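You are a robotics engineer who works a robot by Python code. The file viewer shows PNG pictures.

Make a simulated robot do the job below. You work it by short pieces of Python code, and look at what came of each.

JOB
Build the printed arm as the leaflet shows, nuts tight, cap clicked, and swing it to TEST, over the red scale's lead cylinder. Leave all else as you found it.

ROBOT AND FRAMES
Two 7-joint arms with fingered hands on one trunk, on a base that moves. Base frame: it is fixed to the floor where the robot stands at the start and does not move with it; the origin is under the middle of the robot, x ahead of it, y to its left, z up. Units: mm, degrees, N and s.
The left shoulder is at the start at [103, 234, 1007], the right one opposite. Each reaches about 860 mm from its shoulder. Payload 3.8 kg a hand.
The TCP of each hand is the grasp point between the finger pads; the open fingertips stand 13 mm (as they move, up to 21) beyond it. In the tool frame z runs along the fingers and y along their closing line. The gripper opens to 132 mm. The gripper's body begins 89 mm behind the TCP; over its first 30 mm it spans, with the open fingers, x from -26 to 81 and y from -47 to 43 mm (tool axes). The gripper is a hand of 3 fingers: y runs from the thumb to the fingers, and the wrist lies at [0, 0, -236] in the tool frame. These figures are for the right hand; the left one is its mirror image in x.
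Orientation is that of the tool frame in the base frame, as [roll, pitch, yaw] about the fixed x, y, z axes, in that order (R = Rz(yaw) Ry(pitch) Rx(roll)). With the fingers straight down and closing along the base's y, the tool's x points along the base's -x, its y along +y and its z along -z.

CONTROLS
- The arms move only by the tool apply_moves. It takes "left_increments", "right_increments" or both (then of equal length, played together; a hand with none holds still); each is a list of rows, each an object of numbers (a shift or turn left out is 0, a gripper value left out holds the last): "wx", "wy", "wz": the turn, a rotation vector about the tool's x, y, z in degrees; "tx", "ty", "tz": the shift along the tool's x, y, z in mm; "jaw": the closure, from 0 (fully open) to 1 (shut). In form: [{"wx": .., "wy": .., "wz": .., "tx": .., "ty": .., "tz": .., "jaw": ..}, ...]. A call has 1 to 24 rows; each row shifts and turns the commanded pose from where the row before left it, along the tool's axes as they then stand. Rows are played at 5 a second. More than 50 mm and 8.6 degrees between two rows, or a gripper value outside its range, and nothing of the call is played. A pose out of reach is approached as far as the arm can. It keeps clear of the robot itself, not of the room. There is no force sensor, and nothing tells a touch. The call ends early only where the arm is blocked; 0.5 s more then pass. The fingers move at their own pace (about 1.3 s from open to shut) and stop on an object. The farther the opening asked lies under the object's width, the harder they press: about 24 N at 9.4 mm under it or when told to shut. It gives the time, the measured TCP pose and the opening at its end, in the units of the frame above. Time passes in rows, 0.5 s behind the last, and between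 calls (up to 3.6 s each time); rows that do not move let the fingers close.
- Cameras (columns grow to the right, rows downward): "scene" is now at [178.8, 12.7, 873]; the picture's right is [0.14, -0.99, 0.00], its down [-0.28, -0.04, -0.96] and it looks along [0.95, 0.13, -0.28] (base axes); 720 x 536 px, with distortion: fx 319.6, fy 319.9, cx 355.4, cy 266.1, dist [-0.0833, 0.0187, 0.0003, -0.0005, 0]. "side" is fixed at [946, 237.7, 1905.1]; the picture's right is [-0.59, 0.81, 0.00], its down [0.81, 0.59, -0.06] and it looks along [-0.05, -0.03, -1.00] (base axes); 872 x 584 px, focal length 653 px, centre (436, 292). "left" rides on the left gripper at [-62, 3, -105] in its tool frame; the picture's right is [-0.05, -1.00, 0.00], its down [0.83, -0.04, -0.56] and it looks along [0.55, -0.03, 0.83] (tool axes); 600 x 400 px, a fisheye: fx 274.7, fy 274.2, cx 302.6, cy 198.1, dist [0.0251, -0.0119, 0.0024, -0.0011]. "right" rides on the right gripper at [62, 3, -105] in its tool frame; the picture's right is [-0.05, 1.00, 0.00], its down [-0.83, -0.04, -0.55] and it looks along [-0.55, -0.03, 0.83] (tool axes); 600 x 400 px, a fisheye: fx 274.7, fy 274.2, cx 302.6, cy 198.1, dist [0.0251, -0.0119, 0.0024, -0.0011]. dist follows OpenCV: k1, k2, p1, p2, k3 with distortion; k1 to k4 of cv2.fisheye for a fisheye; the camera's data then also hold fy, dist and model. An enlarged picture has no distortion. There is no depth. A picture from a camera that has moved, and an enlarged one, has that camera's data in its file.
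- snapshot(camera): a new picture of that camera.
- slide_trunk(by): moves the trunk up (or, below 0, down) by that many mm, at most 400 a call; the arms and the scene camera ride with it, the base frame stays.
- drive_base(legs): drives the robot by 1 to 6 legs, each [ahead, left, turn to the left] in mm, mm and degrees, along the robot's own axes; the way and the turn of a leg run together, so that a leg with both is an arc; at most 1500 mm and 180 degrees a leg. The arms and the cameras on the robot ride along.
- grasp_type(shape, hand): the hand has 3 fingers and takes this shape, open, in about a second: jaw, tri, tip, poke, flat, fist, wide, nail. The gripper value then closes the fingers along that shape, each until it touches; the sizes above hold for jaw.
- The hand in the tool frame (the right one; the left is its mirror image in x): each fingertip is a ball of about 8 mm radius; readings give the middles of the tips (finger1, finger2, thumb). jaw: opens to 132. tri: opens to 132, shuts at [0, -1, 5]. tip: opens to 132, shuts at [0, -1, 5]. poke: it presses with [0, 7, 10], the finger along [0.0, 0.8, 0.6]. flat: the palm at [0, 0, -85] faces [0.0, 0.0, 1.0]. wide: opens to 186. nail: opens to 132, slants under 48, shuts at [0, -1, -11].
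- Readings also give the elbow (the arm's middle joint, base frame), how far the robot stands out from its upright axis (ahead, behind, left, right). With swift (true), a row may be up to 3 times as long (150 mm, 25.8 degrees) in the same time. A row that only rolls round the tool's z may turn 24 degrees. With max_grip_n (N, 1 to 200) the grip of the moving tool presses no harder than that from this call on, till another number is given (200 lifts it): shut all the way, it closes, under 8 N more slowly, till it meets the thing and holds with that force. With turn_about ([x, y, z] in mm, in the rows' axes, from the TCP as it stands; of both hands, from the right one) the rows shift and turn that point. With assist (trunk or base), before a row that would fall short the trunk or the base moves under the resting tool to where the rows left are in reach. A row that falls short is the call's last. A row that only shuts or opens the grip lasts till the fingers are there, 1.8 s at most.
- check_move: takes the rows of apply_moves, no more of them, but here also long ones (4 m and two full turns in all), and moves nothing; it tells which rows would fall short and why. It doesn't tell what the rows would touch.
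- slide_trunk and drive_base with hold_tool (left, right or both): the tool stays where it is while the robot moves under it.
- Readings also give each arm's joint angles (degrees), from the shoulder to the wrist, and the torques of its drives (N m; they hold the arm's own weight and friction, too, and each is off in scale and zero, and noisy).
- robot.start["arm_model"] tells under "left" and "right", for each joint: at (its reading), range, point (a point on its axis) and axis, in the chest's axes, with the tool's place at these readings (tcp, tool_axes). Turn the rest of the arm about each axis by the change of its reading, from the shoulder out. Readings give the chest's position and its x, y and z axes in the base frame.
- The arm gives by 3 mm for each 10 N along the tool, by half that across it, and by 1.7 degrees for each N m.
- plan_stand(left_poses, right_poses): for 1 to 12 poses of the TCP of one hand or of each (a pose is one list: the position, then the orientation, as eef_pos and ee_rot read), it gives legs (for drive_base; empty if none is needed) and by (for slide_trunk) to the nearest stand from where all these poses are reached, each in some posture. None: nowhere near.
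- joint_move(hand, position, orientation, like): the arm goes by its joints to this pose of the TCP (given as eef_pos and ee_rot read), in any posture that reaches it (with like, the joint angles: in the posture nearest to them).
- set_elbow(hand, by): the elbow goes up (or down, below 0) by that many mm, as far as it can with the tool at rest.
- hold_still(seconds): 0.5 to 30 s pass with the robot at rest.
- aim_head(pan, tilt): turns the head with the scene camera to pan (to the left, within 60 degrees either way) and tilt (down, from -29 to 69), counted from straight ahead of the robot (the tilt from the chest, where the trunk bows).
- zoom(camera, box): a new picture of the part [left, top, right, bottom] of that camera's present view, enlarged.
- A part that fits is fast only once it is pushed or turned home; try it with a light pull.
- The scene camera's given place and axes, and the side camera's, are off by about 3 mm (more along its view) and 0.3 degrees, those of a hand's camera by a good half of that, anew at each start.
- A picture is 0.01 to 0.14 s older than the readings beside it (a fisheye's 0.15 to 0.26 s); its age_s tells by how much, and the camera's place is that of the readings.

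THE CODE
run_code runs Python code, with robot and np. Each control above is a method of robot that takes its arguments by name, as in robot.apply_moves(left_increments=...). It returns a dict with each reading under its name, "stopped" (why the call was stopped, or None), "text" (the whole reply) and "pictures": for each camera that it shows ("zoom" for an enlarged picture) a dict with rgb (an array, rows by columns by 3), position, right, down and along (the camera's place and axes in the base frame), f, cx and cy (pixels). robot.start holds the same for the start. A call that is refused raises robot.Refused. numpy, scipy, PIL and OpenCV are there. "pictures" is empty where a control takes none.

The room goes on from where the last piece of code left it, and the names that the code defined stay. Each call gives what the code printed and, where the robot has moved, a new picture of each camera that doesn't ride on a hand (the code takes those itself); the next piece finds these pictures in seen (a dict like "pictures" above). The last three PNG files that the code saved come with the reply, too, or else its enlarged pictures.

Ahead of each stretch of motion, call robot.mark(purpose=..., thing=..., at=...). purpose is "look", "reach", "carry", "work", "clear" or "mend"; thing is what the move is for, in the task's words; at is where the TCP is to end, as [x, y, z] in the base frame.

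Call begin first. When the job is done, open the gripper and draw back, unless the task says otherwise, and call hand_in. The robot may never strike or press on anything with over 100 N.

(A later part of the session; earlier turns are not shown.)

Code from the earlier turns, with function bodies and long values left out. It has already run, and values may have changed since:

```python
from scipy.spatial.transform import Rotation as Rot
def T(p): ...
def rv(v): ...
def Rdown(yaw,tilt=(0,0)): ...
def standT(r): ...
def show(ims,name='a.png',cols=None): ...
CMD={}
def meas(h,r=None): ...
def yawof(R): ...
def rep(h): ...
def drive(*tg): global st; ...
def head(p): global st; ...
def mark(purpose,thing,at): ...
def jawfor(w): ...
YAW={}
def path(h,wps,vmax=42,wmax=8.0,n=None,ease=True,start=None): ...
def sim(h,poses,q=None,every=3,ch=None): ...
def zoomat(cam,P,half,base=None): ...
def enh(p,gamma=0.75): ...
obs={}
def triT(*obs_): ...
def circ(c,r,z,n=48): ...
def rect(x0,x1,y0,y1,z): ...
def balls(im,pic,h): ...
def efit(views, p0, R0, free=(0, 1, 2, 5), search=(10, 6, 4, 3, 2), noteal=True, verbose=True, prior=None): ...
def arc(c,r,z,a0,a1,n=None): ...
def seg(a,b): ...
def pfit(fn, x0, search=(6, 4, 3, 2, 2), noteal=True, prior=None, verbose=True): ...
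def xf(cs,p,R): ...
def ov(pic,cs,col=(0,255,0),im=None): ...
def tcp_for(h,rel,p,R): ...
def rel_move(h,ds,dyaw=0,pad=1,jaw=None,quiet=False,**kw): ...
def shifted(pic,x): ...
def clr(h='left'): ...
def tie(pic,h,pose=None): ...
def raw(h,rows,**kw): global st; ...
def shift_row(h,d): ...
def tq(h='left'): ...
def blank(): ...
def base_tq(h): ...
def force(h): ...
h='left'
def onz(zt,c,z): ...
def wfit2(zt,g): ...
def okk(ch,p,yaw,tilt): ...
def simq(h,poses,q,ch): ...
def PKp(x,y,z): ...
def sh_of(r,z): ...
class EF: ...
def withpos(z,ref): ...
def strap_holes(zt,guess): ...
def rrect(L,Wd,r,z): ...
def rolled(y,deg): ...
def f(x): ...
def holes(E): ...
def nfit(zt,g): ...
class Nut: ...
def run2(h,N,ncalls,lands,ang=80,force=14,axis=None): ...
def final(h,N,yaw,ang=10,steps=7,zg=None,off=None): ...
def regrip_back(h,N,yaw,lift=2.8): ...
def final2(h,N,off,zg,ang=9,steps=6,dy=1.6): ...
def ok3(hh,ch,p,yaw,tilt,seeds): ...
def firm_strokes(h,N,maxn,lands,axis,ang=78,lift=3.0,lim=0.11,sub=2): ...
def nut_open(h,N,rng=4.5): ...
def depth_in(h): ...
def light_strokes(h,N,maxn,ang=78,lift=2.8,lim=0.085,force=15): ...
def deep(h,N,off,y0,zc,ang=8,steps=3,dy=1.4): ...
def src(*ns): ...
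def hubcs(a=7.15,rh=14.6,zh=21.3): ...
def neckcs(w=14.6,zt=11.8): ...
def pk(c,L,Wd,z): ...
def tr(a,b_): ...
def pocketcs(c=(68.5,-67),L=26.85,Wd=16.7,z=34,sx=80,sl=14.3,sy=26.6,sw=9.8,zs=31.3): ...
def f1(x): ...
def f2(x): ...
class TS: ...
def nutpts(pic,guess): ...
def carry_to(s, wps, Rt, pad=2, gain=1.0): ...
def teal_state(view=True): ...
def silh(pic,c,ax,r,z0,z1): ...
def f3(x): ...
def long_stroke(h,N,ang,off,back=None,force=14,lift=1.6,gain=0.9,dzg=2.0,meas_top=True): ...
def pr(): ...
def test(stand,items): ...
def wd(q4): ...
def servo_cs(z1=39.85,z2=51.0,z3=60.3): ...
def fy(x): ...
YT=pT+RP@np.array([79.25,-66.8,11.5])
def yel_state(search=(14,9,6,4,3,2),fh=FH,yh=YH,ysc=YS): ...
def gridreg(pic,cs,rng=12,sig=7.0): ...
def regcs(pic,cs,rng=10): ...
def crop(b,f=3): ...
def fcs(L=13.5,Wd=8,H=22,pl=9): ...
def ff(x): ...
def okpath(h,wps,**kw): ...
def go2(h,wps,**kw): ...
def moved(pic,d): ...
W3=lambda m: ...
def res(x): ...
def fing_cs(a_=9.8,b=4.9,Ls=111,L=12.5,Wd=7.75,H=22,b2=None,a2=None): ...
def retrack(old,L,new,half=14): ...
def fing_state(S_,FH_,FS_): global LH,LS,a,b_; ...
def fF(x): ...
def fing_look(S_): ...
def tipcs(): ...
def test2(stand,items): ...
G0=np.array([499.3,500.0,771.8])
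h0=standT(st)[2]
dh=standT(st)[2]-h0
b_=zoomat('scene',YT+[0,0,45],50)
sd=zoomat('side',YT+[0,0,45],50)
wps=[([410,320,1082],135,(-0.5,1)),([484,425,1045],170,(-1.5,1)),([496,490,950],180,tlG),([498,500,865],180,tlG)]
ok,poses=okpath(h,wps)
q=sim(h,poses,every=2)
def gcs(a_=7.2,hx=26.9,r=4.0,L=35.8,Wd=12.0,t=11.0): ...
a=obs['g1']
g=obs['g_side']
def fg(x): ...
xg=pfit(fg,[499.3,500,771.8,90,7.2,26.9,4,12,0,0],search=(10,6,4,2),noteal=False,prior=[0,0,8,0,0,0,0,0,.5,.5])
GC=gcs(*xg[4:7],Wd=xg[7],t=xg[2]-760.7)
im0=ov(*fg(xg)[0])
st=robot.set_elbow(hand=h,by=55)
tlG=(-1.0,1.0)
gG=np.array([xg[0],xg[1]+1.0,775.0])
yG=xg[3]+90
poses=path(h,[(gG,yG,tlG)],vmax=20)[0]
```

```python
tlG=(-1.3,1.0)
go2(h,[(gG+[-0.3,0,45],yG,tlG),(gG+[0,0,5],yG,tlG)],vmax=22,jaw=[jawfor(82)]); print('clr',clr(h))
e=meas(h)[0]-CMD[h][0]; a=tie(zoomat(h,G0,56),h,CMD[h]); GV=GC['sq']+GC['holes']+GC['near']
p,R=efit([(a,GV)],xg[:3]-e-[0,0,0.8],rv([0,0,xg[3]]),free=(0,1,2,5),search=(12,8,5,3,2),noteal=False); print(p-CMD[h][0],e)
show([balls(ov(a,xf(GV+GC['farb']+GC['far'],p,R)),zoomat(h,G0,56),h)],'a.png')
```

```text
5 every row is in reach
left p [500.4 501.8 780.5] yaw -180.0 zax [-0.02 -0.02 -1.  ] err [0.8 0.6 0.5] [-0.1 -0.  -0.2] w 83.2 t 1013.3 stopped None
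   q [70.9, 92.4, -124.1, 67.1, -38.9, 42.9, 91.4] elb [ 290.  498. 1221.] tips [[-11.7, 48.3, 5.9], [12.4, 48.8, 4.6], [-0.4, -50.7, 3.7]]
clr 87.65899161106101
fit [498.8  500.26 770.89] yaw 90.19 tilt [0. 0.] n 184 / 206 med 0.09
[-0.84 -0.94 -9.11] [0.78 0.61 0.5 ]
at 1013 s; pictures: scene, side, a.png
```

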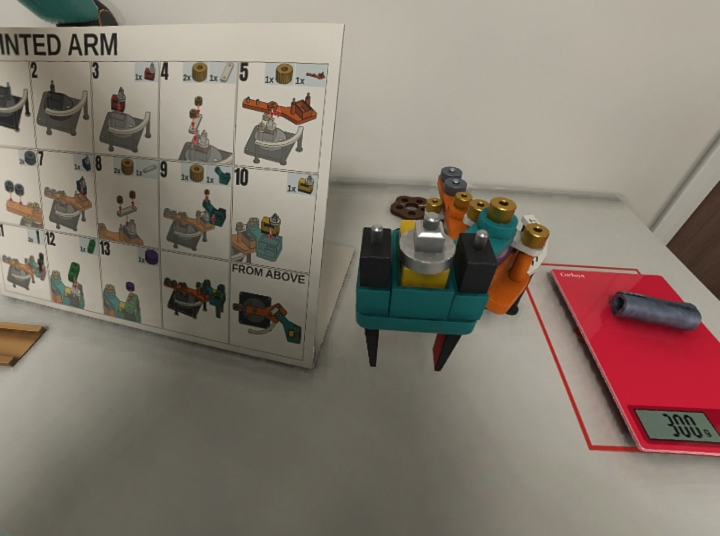

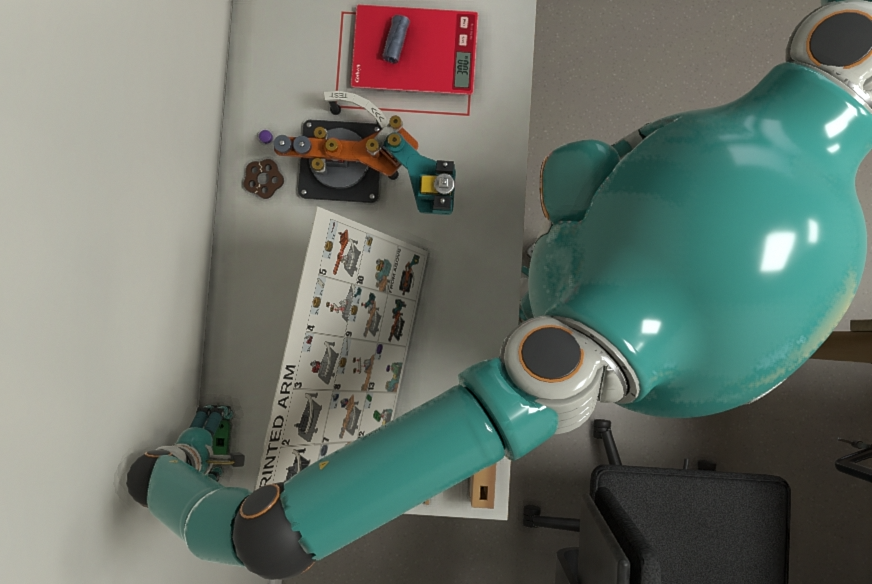

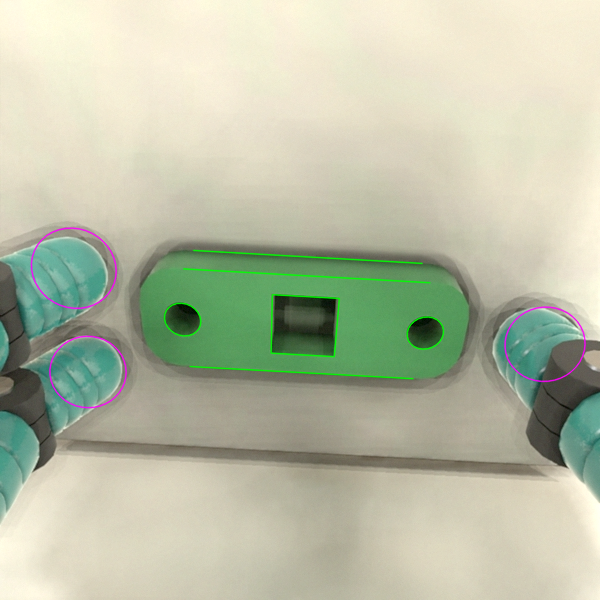

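```python
base_tq(h)
raw(h,[shift_row(h,[-0.6,0,-3.6]),shift_row(h,[-0.2,0,-2.8]),dict(tz=0.0),dict(jaw=1.0),dict(tz=0.0)],max_grip_n=14); rep(h); print(force(h).round(1))
z0=tie(zoomat(h,G0,56),h,CMD[h]); p0,R0=efit([(z0,GV)],p+[0,0,0],R,free=range(6),search=(12,8,5,3,2),noteal=False)
mark('carry','green crank',[146.5,68,957])
rel_move(h,[(0,0,4),(0,0,8),(-0.5,0,14)],pad=2)
z1=tie(zoomat(h,G0+[0,0,26],56),h,CMD[h]); p1,R1=efit([(z1,GV)],p0+[-0.5,0,25],R0,free=range(6),search=(12,8,5,3,2),noteal=False)
print(CMD[h][1].T@(p1-CMD[h][0]))
show([ov(z0,xf(GV,p0,R0)),ov(z1,xf(GV,p1,R1))],'a.png')
```

```text
left p [500.2 502.8 773.7] yaw -180.0 zax [-0.02 -0.02 -1.  ] err [1.4 1.6 0.1] [ 0.2 -0.  -0.2] w 61.2 t 1015.7 stopped None
   q [69.9, 91.7, -123.9, 66.5, -38.3, 42.4, 91.1] elb [ 288.  497. 1219.] tips [[-11.3, 36.0, 4.9], [12.0, 36.9, 5.3], [-0.2, -42.8, 4.2]]
[ 0.3 -1.2 -2.1]
fit [498.84 502.28 770.33] yaw 89.16 tilt [-2.2  -0.39] n 194 / 206 med 0.14
left p [498.5 500.6 798.4] yaw -180.0 zax [-0.02 -0.02 -1.  ] err [ 0.2 -0.5 -1.2] [-0.  -0.  -0.2] w 60.9 t 1016.8 stopped None
   q [74.4, 95.4, -124.5, 69.9, -42.8, 44.6, 93.9] elb [ 281.  509. 1236.] tips [[-12.0, 34.8, 4.4], [11.7, 35.6, 5.2], [-0.2, -42.8, 4.2]]
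fit [498.41 501.38 796.36] yaw 90.45 tilt [ 0.13 -0.75] n 206 / 206 med 0.12
[ 0.13 -0.26  3.23]
at 1017 s; pictures: scene, side, a.png
```

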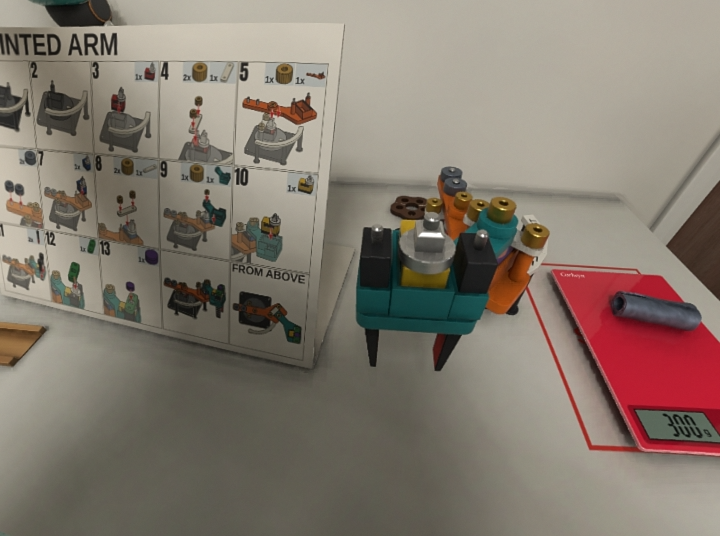

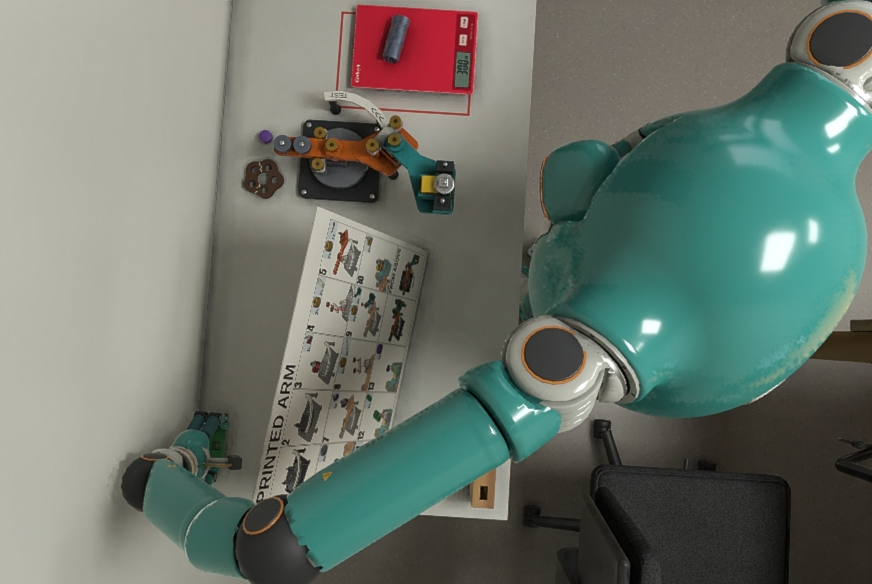

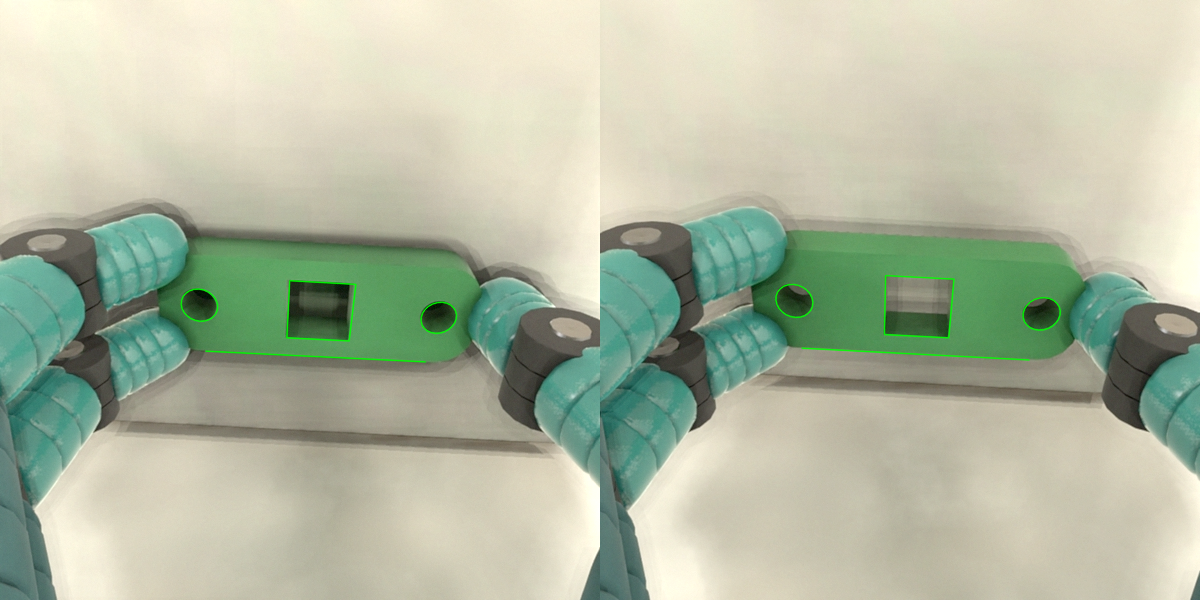

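```python
print(st['time'])
st=robot.hold_still(seconds=2.0); rep(h)
z2=tie(zoomat(h,G0+[0,0,26],56),h,CMD[h]); p2,R2=efit([(z2,GV)],p1,R1,free=range(6),search=(6,4,3,2),noteal=False)
print('in tool',CMD[h][1].T@(p2-CMD[h][0]),'before',CMD[h][1].T@(p1-CMD[h][0]))
pm,Rm_=meas(h); zf=zoomat(h,pm+Rm_@np.array([0,33,4]),24); zt=zoomat(h,pm+Rm_@np.array([0,-38,4]),24)
show([ov(z2,xf(GV,p2,R2)),enh(zf),enh(zt)],'a.png')
```

```text
1016.8
left p [498.6 500.6 798.2] yaw -180.0 zax [-0.02 -0.02 -1.  ] err [ 0.3 -0.6 -1.4] [-0.  -0.  -0.2] w 60.9 t 1018.8 stopped None
   q [74.3, 95.4, -124.5, 69.8, -42.7, 44.6, 93.8] elb [ 281.  509. 1236.] tips [[-12.0, 34.8, 4.4], [11.7, 35.6, 5.2], [-0.2, -42.8, 4.2]]
fit [498.36 501.37 796.44] yaw 90.52 tilt [ 0.23 -0.64] n 206 / 206 med 0.14
in tool [ 0.08 -0.25  3.16] before [ 0.13 -0.26  3.23]
at 1019 s; pictures: scene, side, a.png
```

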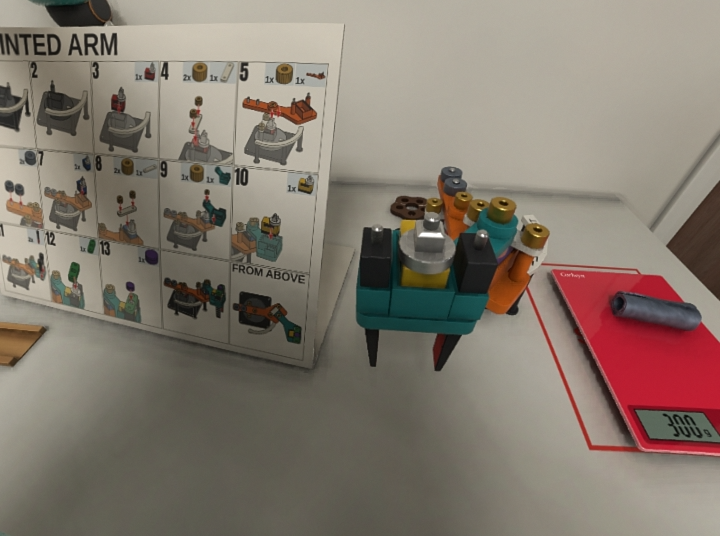

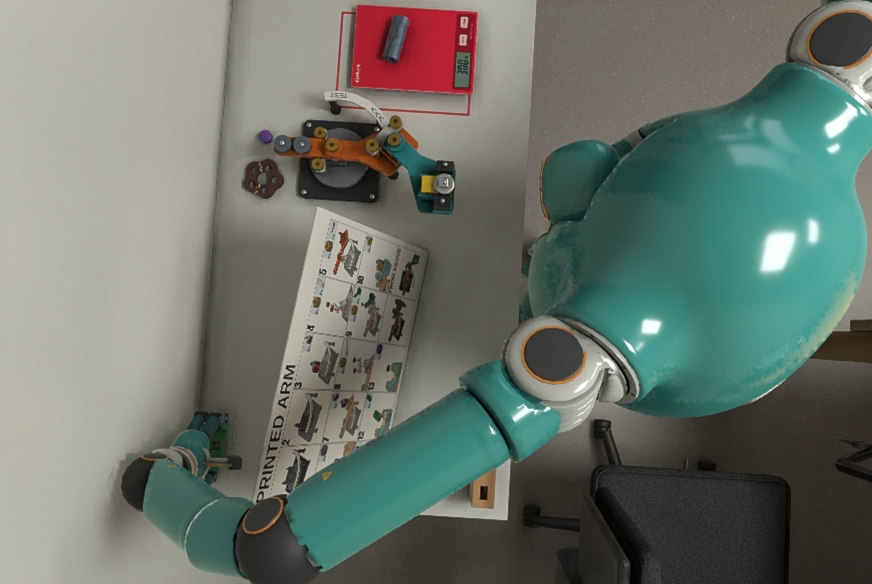

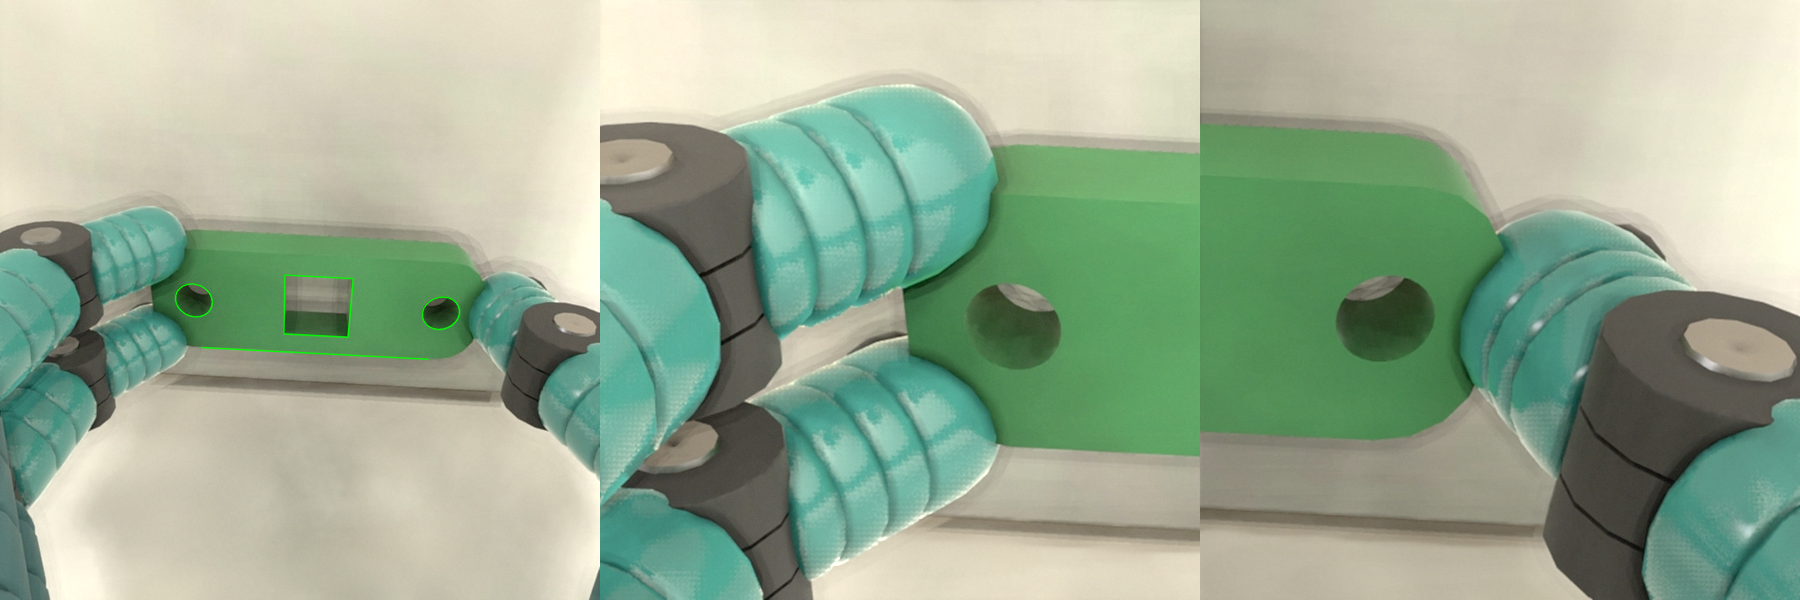

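```python
s2=obs['site2']
PB,e1=triT((s2,(219,243)),(sd,(430,433))); PA,e2=triT((s2,(515,258)),(sd,(451,119))); PG,e3=triT((s2,(372,212)),(sd,(443,266)))
print(PA,e1,PB,e2,PG,e3,np.linalg.norm(PA-PB),np.degrees(np.arctan2(*(PB-PA)[1::-1])))
relG=(CMD[h][1].T@(p2-CMD[h][0]),CMD[h][1].T@R2)
yawS=np.degrees(np.arctan2(*(PB-PA)[1::-1])); RGt=rv([0,0,yawS-180])
w1=tcp_for(h,relG,np.r_[PG[:2],PG[2]+10.3+7],RGt); w1=(w1[0],(w1[1]+180)%360-180,w1[2]); print(w1)
mark('carry','green crank',np.r_[PG[:2],956.5])
wps=[([497,498,900],178,tlG),([488,470,1030],160,(-1,1)),([430,380,1078],125,(0,1)),([310,230,1080],70,(0.5,1)),([185,105,1040],18,(1,0.5)),(w1[0]+[3,3,16],w1[1]+1,w1[2]),w1]
ok,poses=okpath(h,wps,vmax=34,wmax=7); q=sim(h,poses,every=3); print(len(poses)); blank()
```

```text
[146.07  39.66 951.41] [0.11 0.11] [146.14  93.95 951.35] [0.02 0.02] [145.8   67.09 960.  ] [0.03 0.03] 54.29631438242123 89.93295579689914
(array([145.79,  67.25, 980.46]), np.float64(-0.3497240330493696), array([ 1.51, -1.65]))
24 every row is in reach
0 [498. 501. 826.] [  79.   99. -124.   72.  -47.   48.   97.] 0.0 elb [ 271.  516. 1251.] clr 113.0
3 [494. 489. 968.] [  94.  113. -111.   80.  -67.   73.  100.] 0.0 elb [ 218.  560. 1285.] clr 209.0
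6 [ 470.  438. 1059.] [102. 117. -99.  89. -73.  90.  87.] 0.0 elb [ 204.  569. 1291.] clr 269.0
9 [ 418.  364. 1078.] [106. 117. -95. 105. -73.  93.  78.] 0.0 elb [ 205.  567. 1294.] clr 283.0
12 [ 360.  288. 1080.] [109. 112. -92. 119. -70.  92.  69.] 0.0 elb [ 223.  550. 1300.] clr 287.0
15 [ 297.  216. 1079.] [111. 102. -90. 128. -67.  89.  61.] 0.0 elb [ 255.  509. 1313.] clr 290.0
18 [ 230.  149. 1062.] [112.  88. -87. 135. -67.  83.  54.] 0.0 elb [ 292.  438. 1326.] clr 284.0
21 [ 169.   89. 1027.] [110.  70. -86. 136. -73.  78.  46.] 0.0 elb [ 316.  337. 1323.] clr 276.0
23 [146.  67. 980.] [106.  60. -89. 136. -82.  75.  45.] 0.0 elb [ 322.  282. 1301.] clr 247.0
24
at 1019 s; pictures: scene, side, a.png
```

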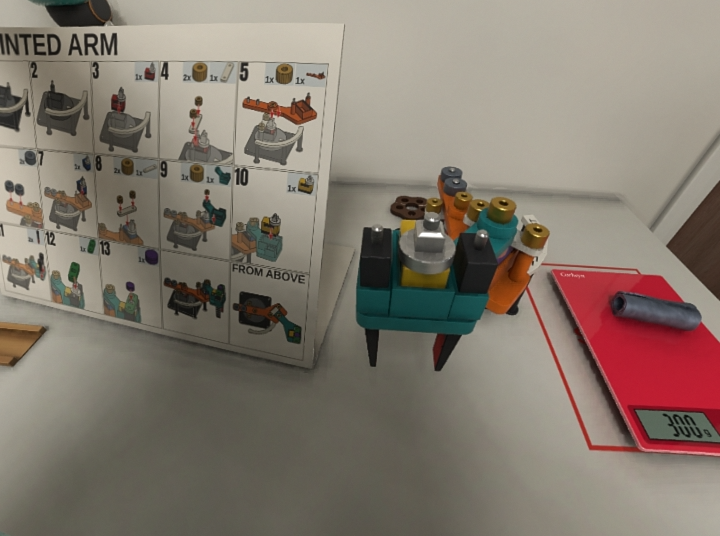

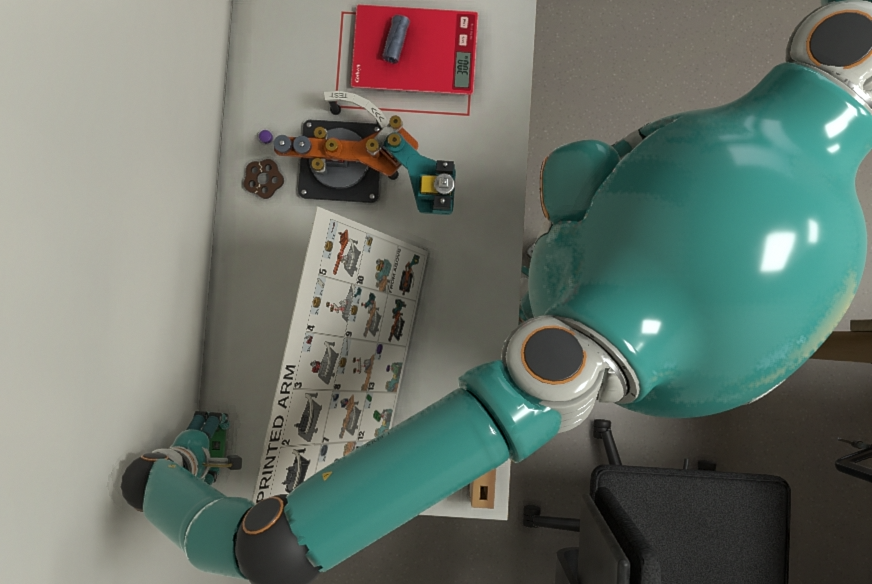

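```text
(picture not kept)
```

```python
go2(h,[([497,498,900],177,tlG),([488,470,1025],156,(-1,1)),([455,415,1072],135,(0,1))],vmax=36,wmax=7.5,pad=1)
pm,Rm_=meas(h); z2=zoomat(h,pm,56); p2,R2=efit([(z2,GV)],pm+Rm_@relG[0],Rm_@relG[1],free=range(6),search=(6,4,3,2),noteal=False)
rel2=Rm_.T@(p2-pm); print(rel2); assert np.linalg.norm(rel2-relG[0])<1.5
wps=[([310,230,1080],72,(0.5,0)),([185,105,1040],18,(1,-1)),(w1[0]+[3,3,16],w1[1]+1,w1[2]),w1]
go2(h,wps,vmax=36,wmax=7.8,pad=3)
a=zoomat(h,np.r_[PG[:2],962],50); b_=zoomat('scene',np.r_[PG[:2],962],50)
show([enh(a),enh(b_)],'a.png')
```

```text
11 every row is in reach
left p [ 453.   416.2 1071.3] yaw 134.7 zax [-0.01  0.   -1.  ] err [-2.   1.2 -0.7] [ 0.1 -0.2 -0.3] w 60.7 t 1021.5 stopped None
   q [100.3, 117.1, -93.4, 94.9, -73.1, 91.9, 81.5] elb [ 200.  571. 1290.] tips [[-12.0, 34.8, 4.4], [11.7, 35.6, 5.2], [0.2, -42.0, 4.8]]
fit [ 453.7  414.3 1065.9] yaw 43.20 tilt [ 0.08 -6.89] n 83 / 206 med 0.32
[1.94 0.78 5.39]
Traceback (most recent call last):
  File "code297", line 3, in <module>
    rel2=Rm_.T@(p2-pm); print(rel2); assert np.linalg.norm(rel2-relG[0])<1.5
                                            ^^^^^^^^^^^^^^^^^^^^^^^^^^^^^^^^
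AssertionError
at 1022 s; pictures: scene, side, 1979_zoom.png
```

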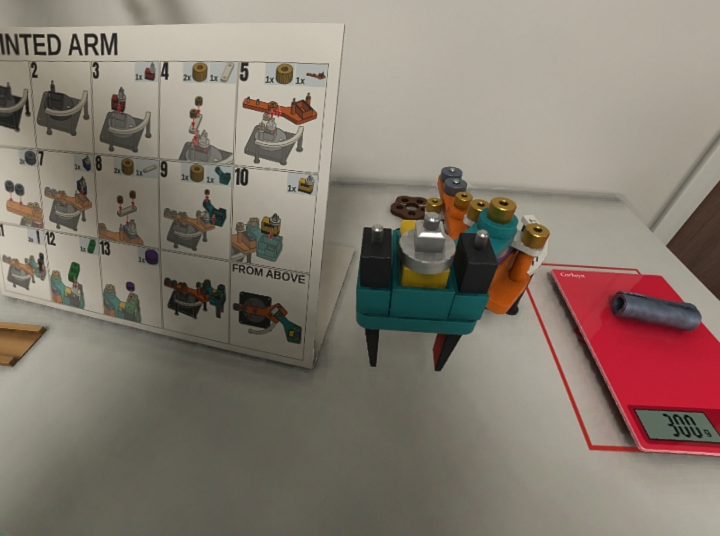

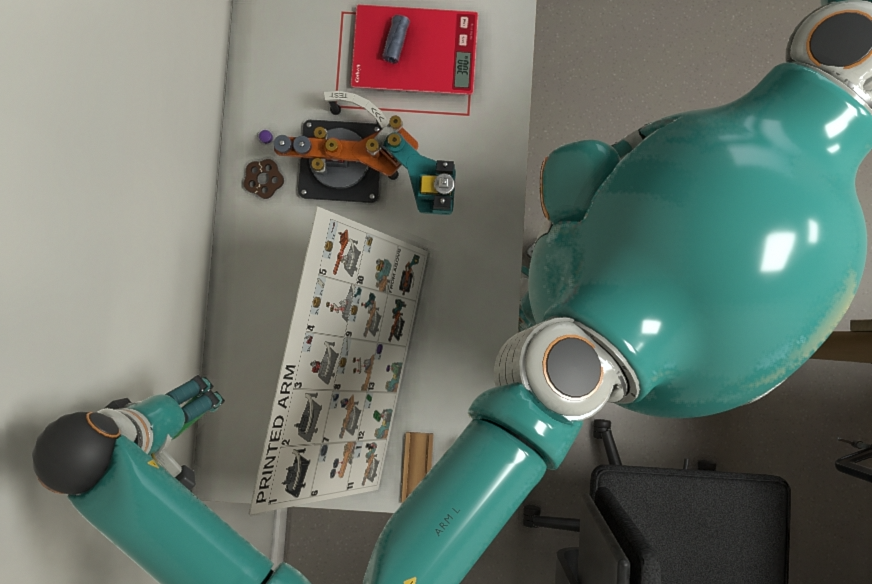

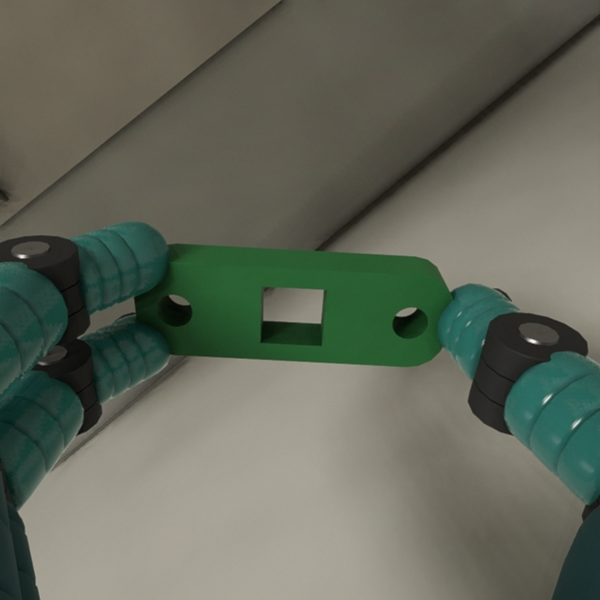

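```python
z2=tie(zoomat(h,meas(h)[0],56),h,CMD[h]); pc_,Rc_=CMD[h]
p2,R2=efit([(z2,GV)],pc_+Rc_@relG[0],Rc_@relG[1],free=(0,1),search=(10,6,4),noteal=False)
p2,R2=efit([(z2,GV)],p2,R2,free=range(6),search=(5,3,2),noteal=False)
print(Rc_.T@(p2-pc_),relG[0],np.degrees(Rot.from_matrix((Rc_.T@R2)@relG[1].T).as_rotvec()).round(1))
show([ov(z2,xf(GV,p2,R2)),ov(z2,xf(GV,pc_+Rc_@relG[0],Rc_@relG[1]))],'a.png')
```

```text
fit [ 454.96  414.92 1068.84] yaw 45.28 tilt [-0.09 -1.24] n 206 / 206 med 0.21
fit [ 455.07  414.92 1068.74] yaw 44.94 tilt [-0.29 -0.66] n 194 / 206 med 0.15
[ 0.14 -0.03  3.26] [ 0.08 -0.25  3.16] [-0.5 -0.3  0.4]
at 1022 s; pictures: a.png
```

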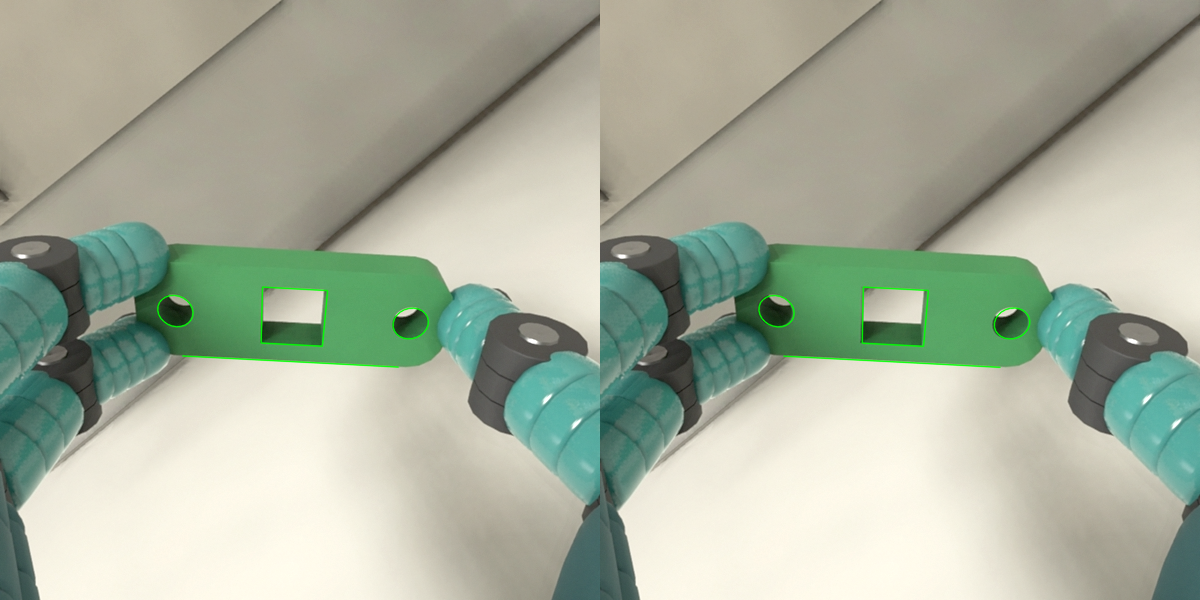

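```python
wps=[([310,230,1080],72,(0.5,0)),([185,105,1040],18,(1,-1)),(w1[0]+[3,3,16],w1[1]+1,w1[2]),w1]
go2(h,wps,vmax=36,wmax=7.8,pad=3)
a=zoomat(h,np.r_[PG[:2],962],50); b_=zoomat('scene',np.r_[PG[:2],962],50)
show([enh(a),enh(b_)],'a.png')
```

```text
19 every row is in reach
left p [146.1  70.  977.7] yaw -0.1 zax [ 0.03  0.03 -1.  ] err [ 0.3  2.8 -2.8] [0.1 0.  0.2] w 60.6 t 1026.0 stopped None
   q [106.9, 59.9, -89.4, 136.8, -81.9, 75.1, 46.0] elb [ 324.  281. 1300.] tips [[-12.0, 34.8, 4.4], [11.7, 35.6, 5.2], [0.2, -42.0, 4.8]]
at 1026 s; pictures: scene, side, a.png
```

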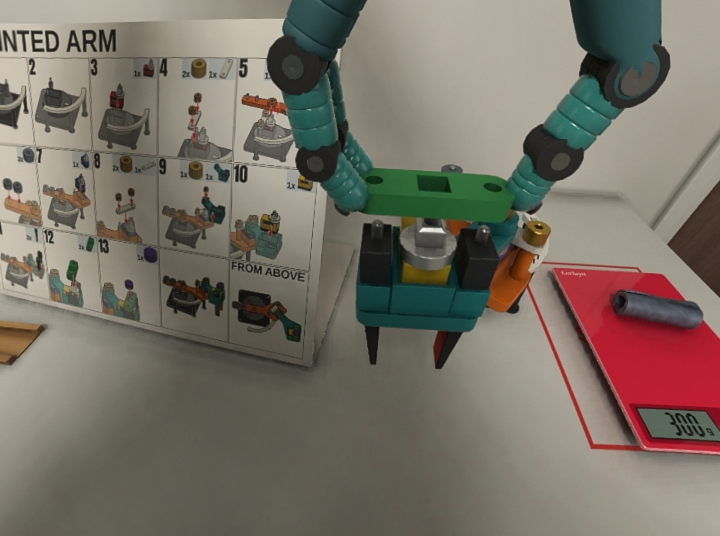

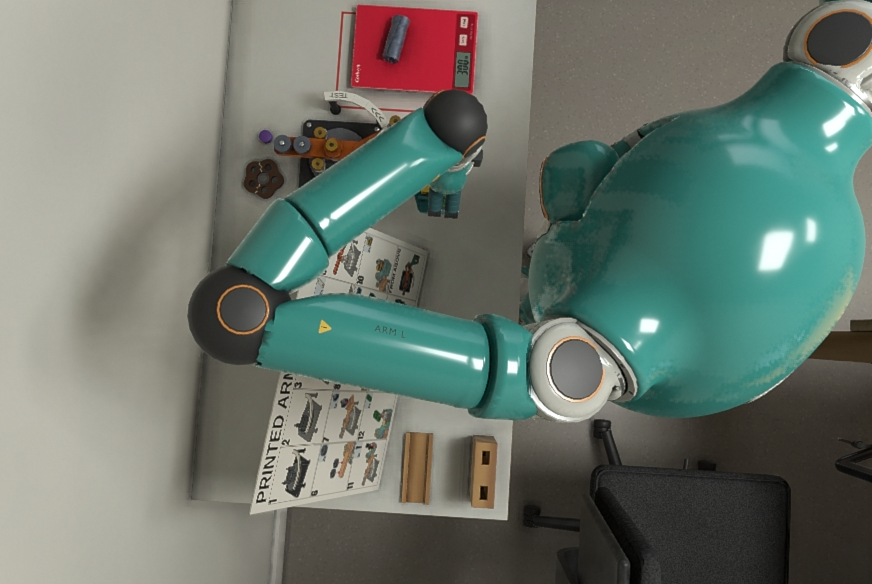

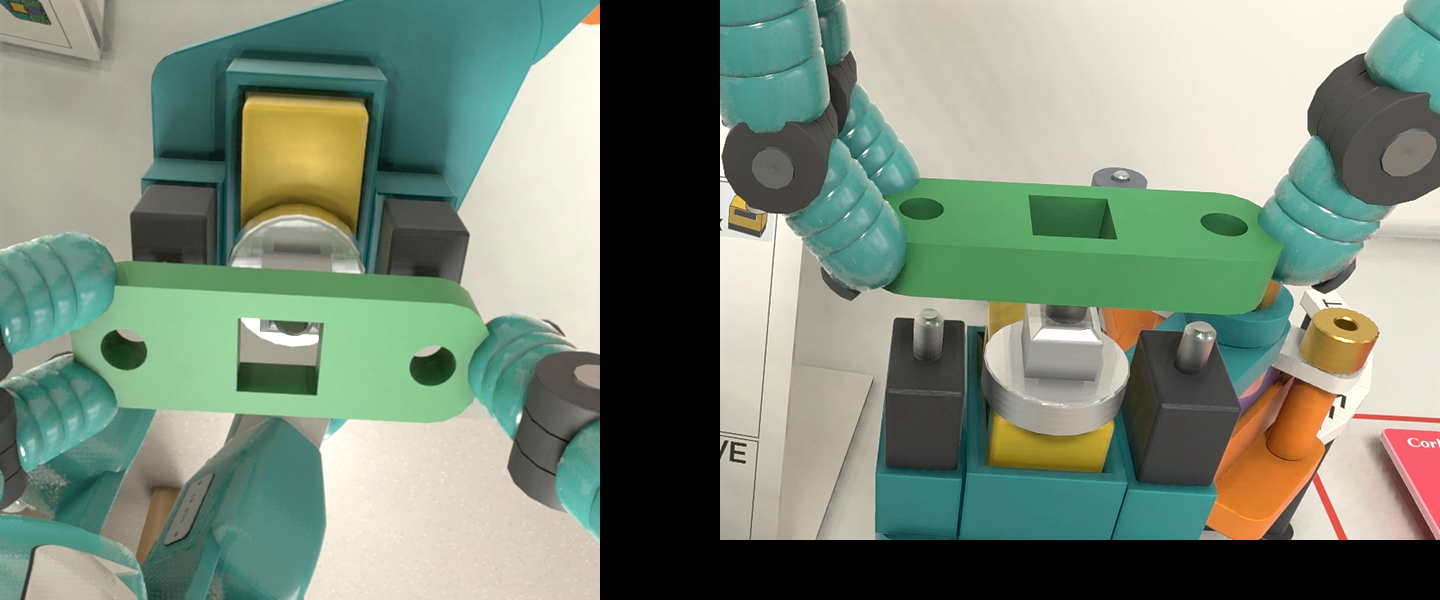

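```python
HT=[rect(-12.4,12.4,-7.7,7.7,0)]
pA,RA=efit([(s2,HT),(sd,HT)],PA-[0,0,9.5],rv([0,0,0.]),free=(0,1,2,5),search=(4,3,2))
pB,RB=efit([(s2,HT),(sd,HT)],PB-[0,0,9.5],rv([0,0,0.]),free=(0,1,2,5),search=(4,3,2))
SQ=[circ((0,0),15.05,0)]; SQs=[seg((-6.85,-6.85,0),(-6.85,6.85,0)),seg((-6.85,-6.85,8.0),(-6.85,6.85,8.0))]; SQd=[rect(-6.85,6.85,-6.85,6.85,8.0)]
pD,RD=efit([(s2,[arc((0,0),15.05,0,40,320)]+SQs[:1]),(sd,SQ+SQd)],np.r_[PG[:2],942.8],rv([0,0,-0.5]),free=(0,1,2,5),search=(4,3,2))
FIXH=xf([HT[0][[1,2]],seg((12.4,7.7,0),(2,7.7,0)),seg((12.4,-7.7,0),(2,-7.7,0))],pA,RA)+xf([HT[0][[1,2]],seg((12.4,7.7,0),(2,7.7,0)),seg((12.4,-7.7,0),(2,-7.7,0))],pB,RB)+xf([arc((0,0),15.05,0,-60,60)],pD,RD)
FIXS=xf([HT[0][[3,0]],seg((-12.4,7.7,0),(4,7.7,0)),seg((-12.4,-7.7,0),(4,-7.7,0))],pA,RA)+xf([HT[0][[3,0]],seg((-12.4,7.7,0),(4,7.7,0)),seg((-12.4,-7.7,0),(4,-7.7,0))],pB,RB)+xf([arc((0,0),15.05,0,90,270)],pD,RD)
GCt=gcs(7.21,26.89,4.01,Wd=11.94,t=10.2); GH=GCt['sq']+GCt['holes']+GCt['near']+GCt['farb']; GS=GCt['sq']+GCt['holes']+GCt['far']+GCt['nearb']
gs=TS(); gs.h=h; gs.rel=relG; yawS=0.5*(89.93+90+yawof(RD@Rdown(0))); RGt=rv([0,0,yawS-180]); GT=np.r_[0.5*(pD[:2]+0.5*(PA+PB)[:2]),pD[2]+10.2]; print(GT,yawS)
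def crank_state(fixh=FIXH,fixs=FIXS,gh=GH,gsn=GS):
    a=zoomat(h,np.r_[PG[:2],958],48); b_=zoomat('scene',np.r_[PG[:2],958],48)
    a=tie(a,h); ar,sa=regcs(a,fixh,14); br,sb_=regcs(b_,fixs,14); print('shifts',sa.round(1),sb_.round(1))
    pm,Rm_=meas(h); pe=pm+Rm_@gs.rel[0]+T(ar['position'])-T(a['position']); Re=Rm_@gs.rel[1]
    p,R=efit([(ar,gh)],pe,Re,free=(0,1),search=(8,5,3),noteal=False,verbose=False)
    p,R=efit([(ar,gh),(br,gsn)],p,R,free=(0,1,2),search=(14,9,6,4),noteal=False,verbose=False)
    p,R=efit([(ar,gh),(br,gsn)],p,R,free=range(6),search=(4,3,2),noteal=False)
    gs.p,gs.R=p,R; bot=p+R@[0,0,-10.2]; print('OFF bottom',(bot-GT+[0,0,10.2]).round(2),'rot',np.degrees(Rot.from_matrix(R@RGt.T).as_rotvec()).round(2),'force',force(h).round(1))
    show([ov(ar,xf(gh,p,R)+fixh),ov(br,xf(gsn,p,R)+fixs)],'a.png')
base_tq(h); crank_state()
show([ov(s2,xf(HT,pA,RA)+xf(HT,pB,RB)+xf(SQ+SQs,pD,RD)),ov(sd,xf(HT,pA,RA)+xf(HT,pB,RB)+xf(SQ+SQd,pD,RD))],'b.png')
```

```text
fit [146.18  39.56 941.74] yaw 0.09 tilt [0. 0.] n 158 / 228 med 0.36
fit [145.83  94.26 941.85] yaw 0.46 tilt [0. 0.] n 200 / 228 med 0.32
fit [145.82  66.82 942.76] yaw -0.04 tilt [0. 0.] n 244 / 364 med 0.55
[145.96  66.81 952.96] 89.94395020254603
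shifts [-1.8 -4.4] [0.7 0.1]
fit [145.24  69.56 975.08] yaw -90.13 tilt [ 0.44 -1.27] n 485 / 560 med 0.28
OFF bottom [-0.5   2.82 22.13] rot [ 0.44 -1.27 -0.07] force [0. 0. 0.]
at 1026 s; pictures: a.png, b.png
```

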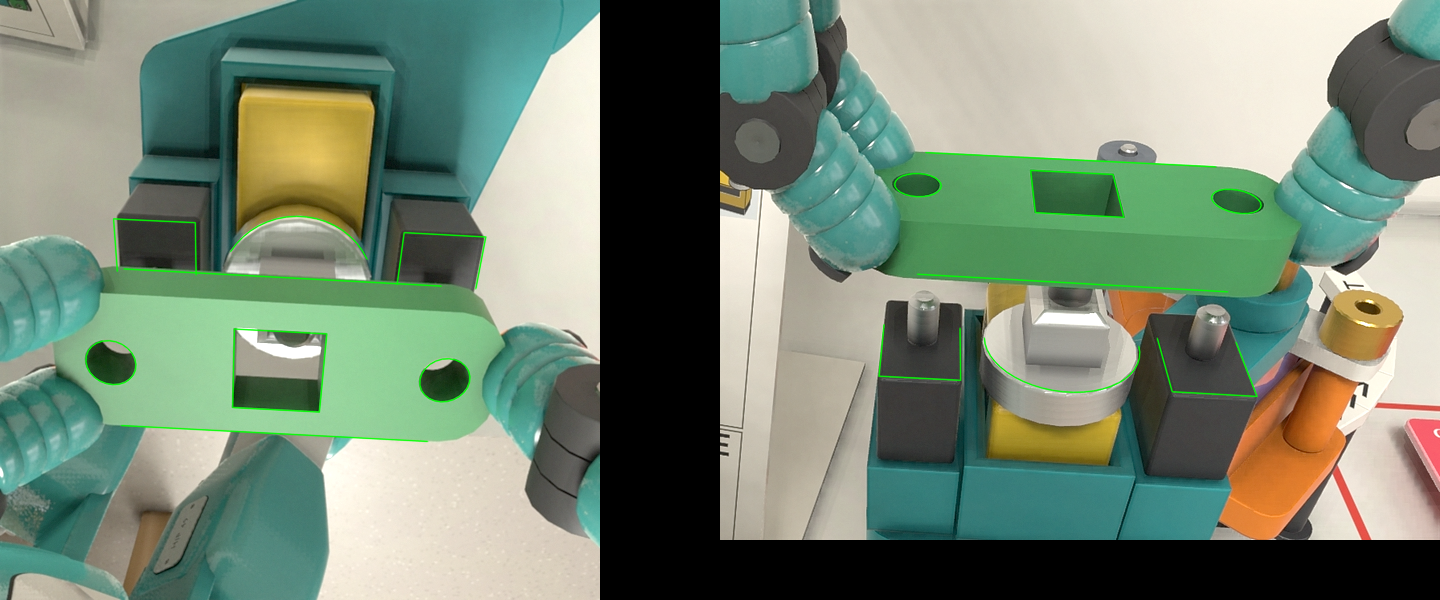

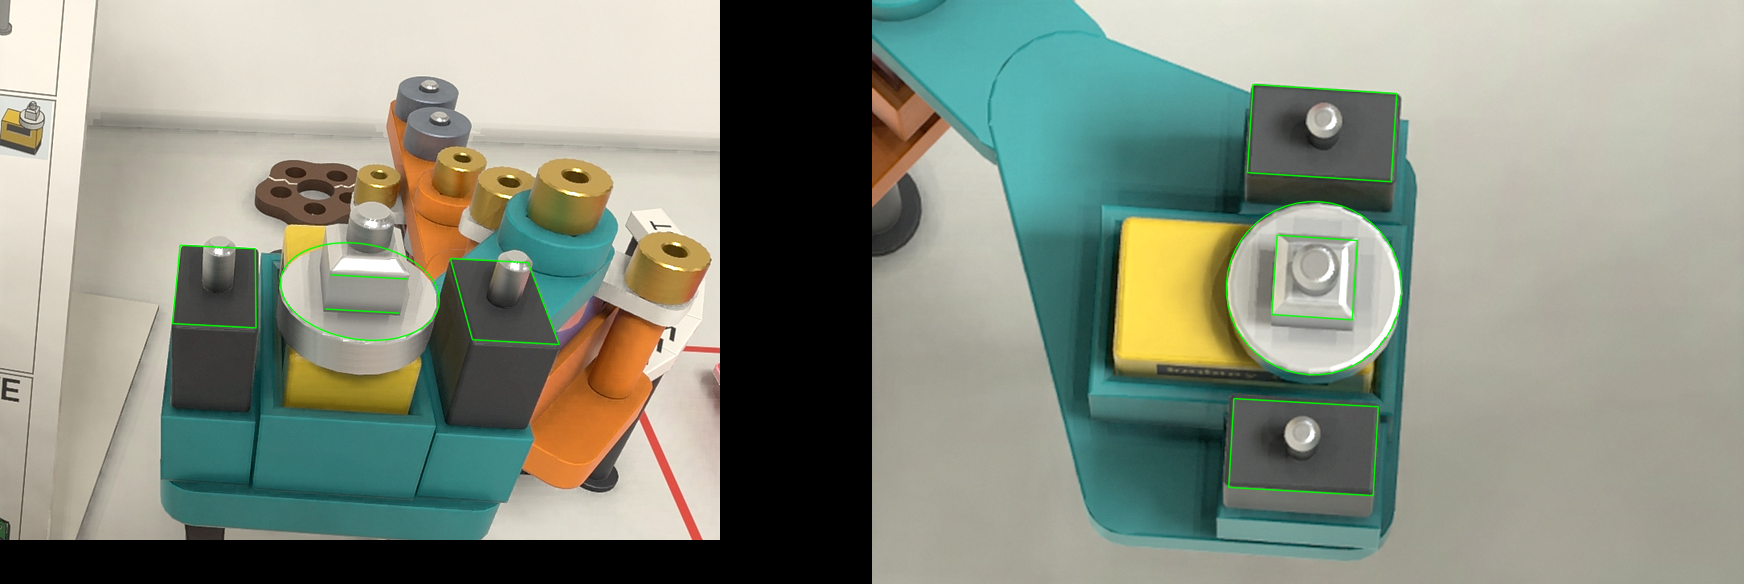

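```python
d=GT-gs.p
carry_to(gs,[gs.p+[d[0]*0.7,d[1]*0.7,-1.5],np.r_[GT[:2],gs.p[2]-4.5],GT+[0,0,14.5],GT+[0,0,13.0]],RGt,pad=2,gain=0.9)
FIXH2=[FIXH[0],FIXH[3]]+xf([seg((33.5,-12.35,-9.1),(33.5,12.35,-9.1)),seg((33.5,12.35,-9.1),(18,12.35,-9.1)),seg((33.5,-12.35,-9.1),(18,-12.35,-9.1))],pD,RD)
FIXS2=[FIXS[0],FIXS[3]]+xf([seg((-12.4,7.7,0),(-12.4,7.7,-20))],pB,RB)+xf([seg((-12.4,-7.7,0),(-12.4,-7.7,-20))],pA,RA)+[FIXS[-1]]
crank_state(FIXH2,FIXS2)
```

```text
shifts [ 4.3 -4.7] [1.7 0. ]
fit [146.5   65.95 966.65] yaw -90.23 tilt [ 0.03 -0.39] n 471 / 560 med 0.33
OFF bottom [ 0.61 -0.85 13.69] rot [ 0.03 -0.39 -0.18] force [ 0.  -0.2 -0. ]
at 1027 s; pictures: scene, side, a.png
```

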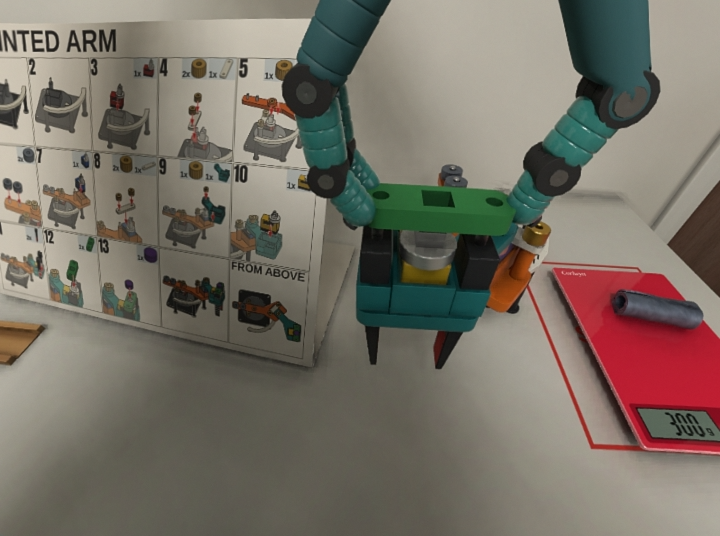

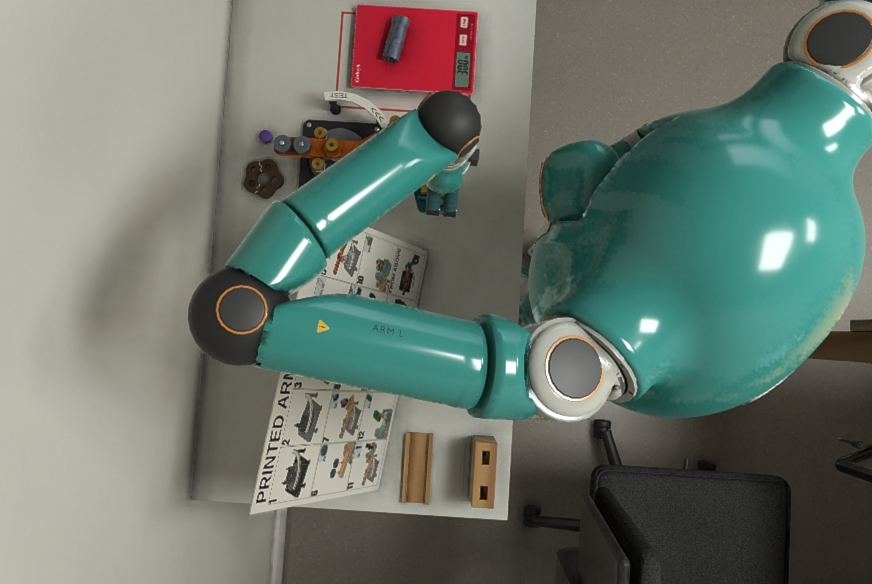

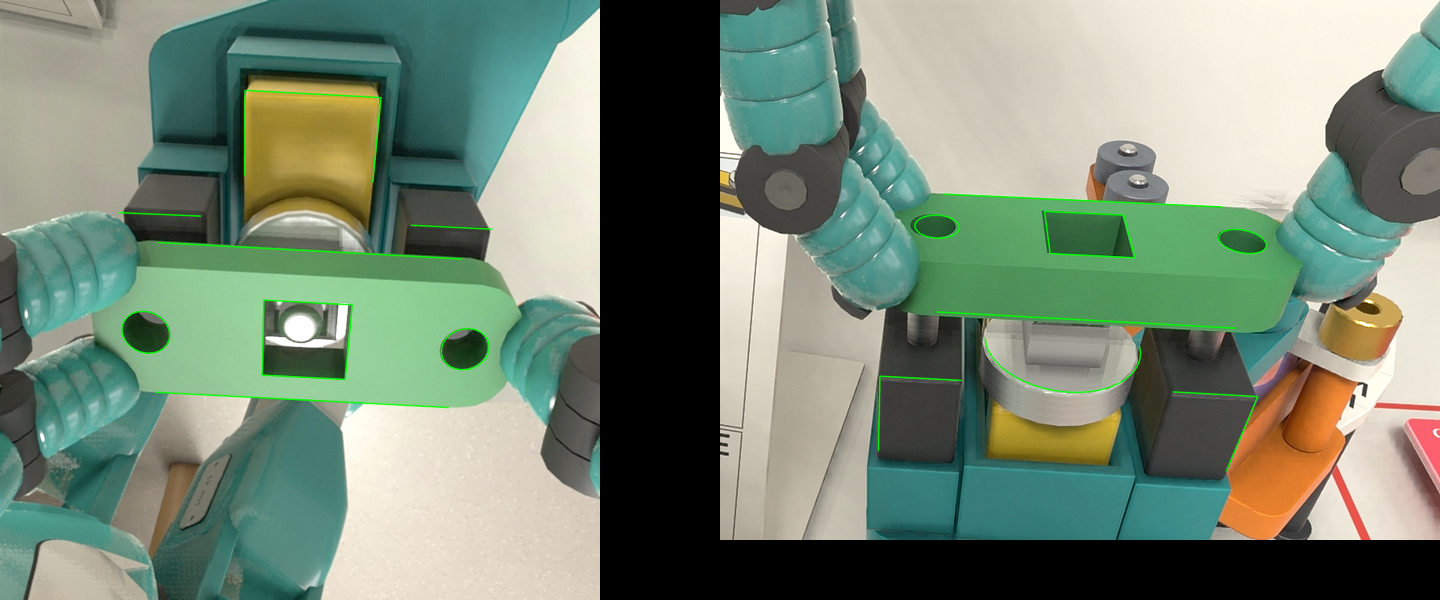

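```python
rel_move(h,[(-0.4,0.7,-1.5),(0,0,-2.0),(0,0,-2.0),(0,0,-2.0)],pad=2,quiet=True); crank_state(FIXH2,FIXS2); tq(h)
```

```text
shifts [ 7.1 -2.5] [5.7 0.9]
fit [146.03  65.91 960.41] yaw -90.25 tilt [ 0.14 -0.54] n 485 / 560 med 0.28
OFF bottom [ 0.16 -0.88  7.46] rot [ 0.14 -0.54 -0.19] force [ 0.3 -0.7  0.4]
  torques [8.27, 2.34, 6.5, -0.53, -0.18, 0.03, 0.04] lag 0.0 err [ 0.2 -0.7 -1.1] [[-12.0, 34.8, 4.4], [11.7, 35.6, 5.2], [0.2, -42.0, 4.8]]
at 1029 s; pictures: scene, side, a.png
```

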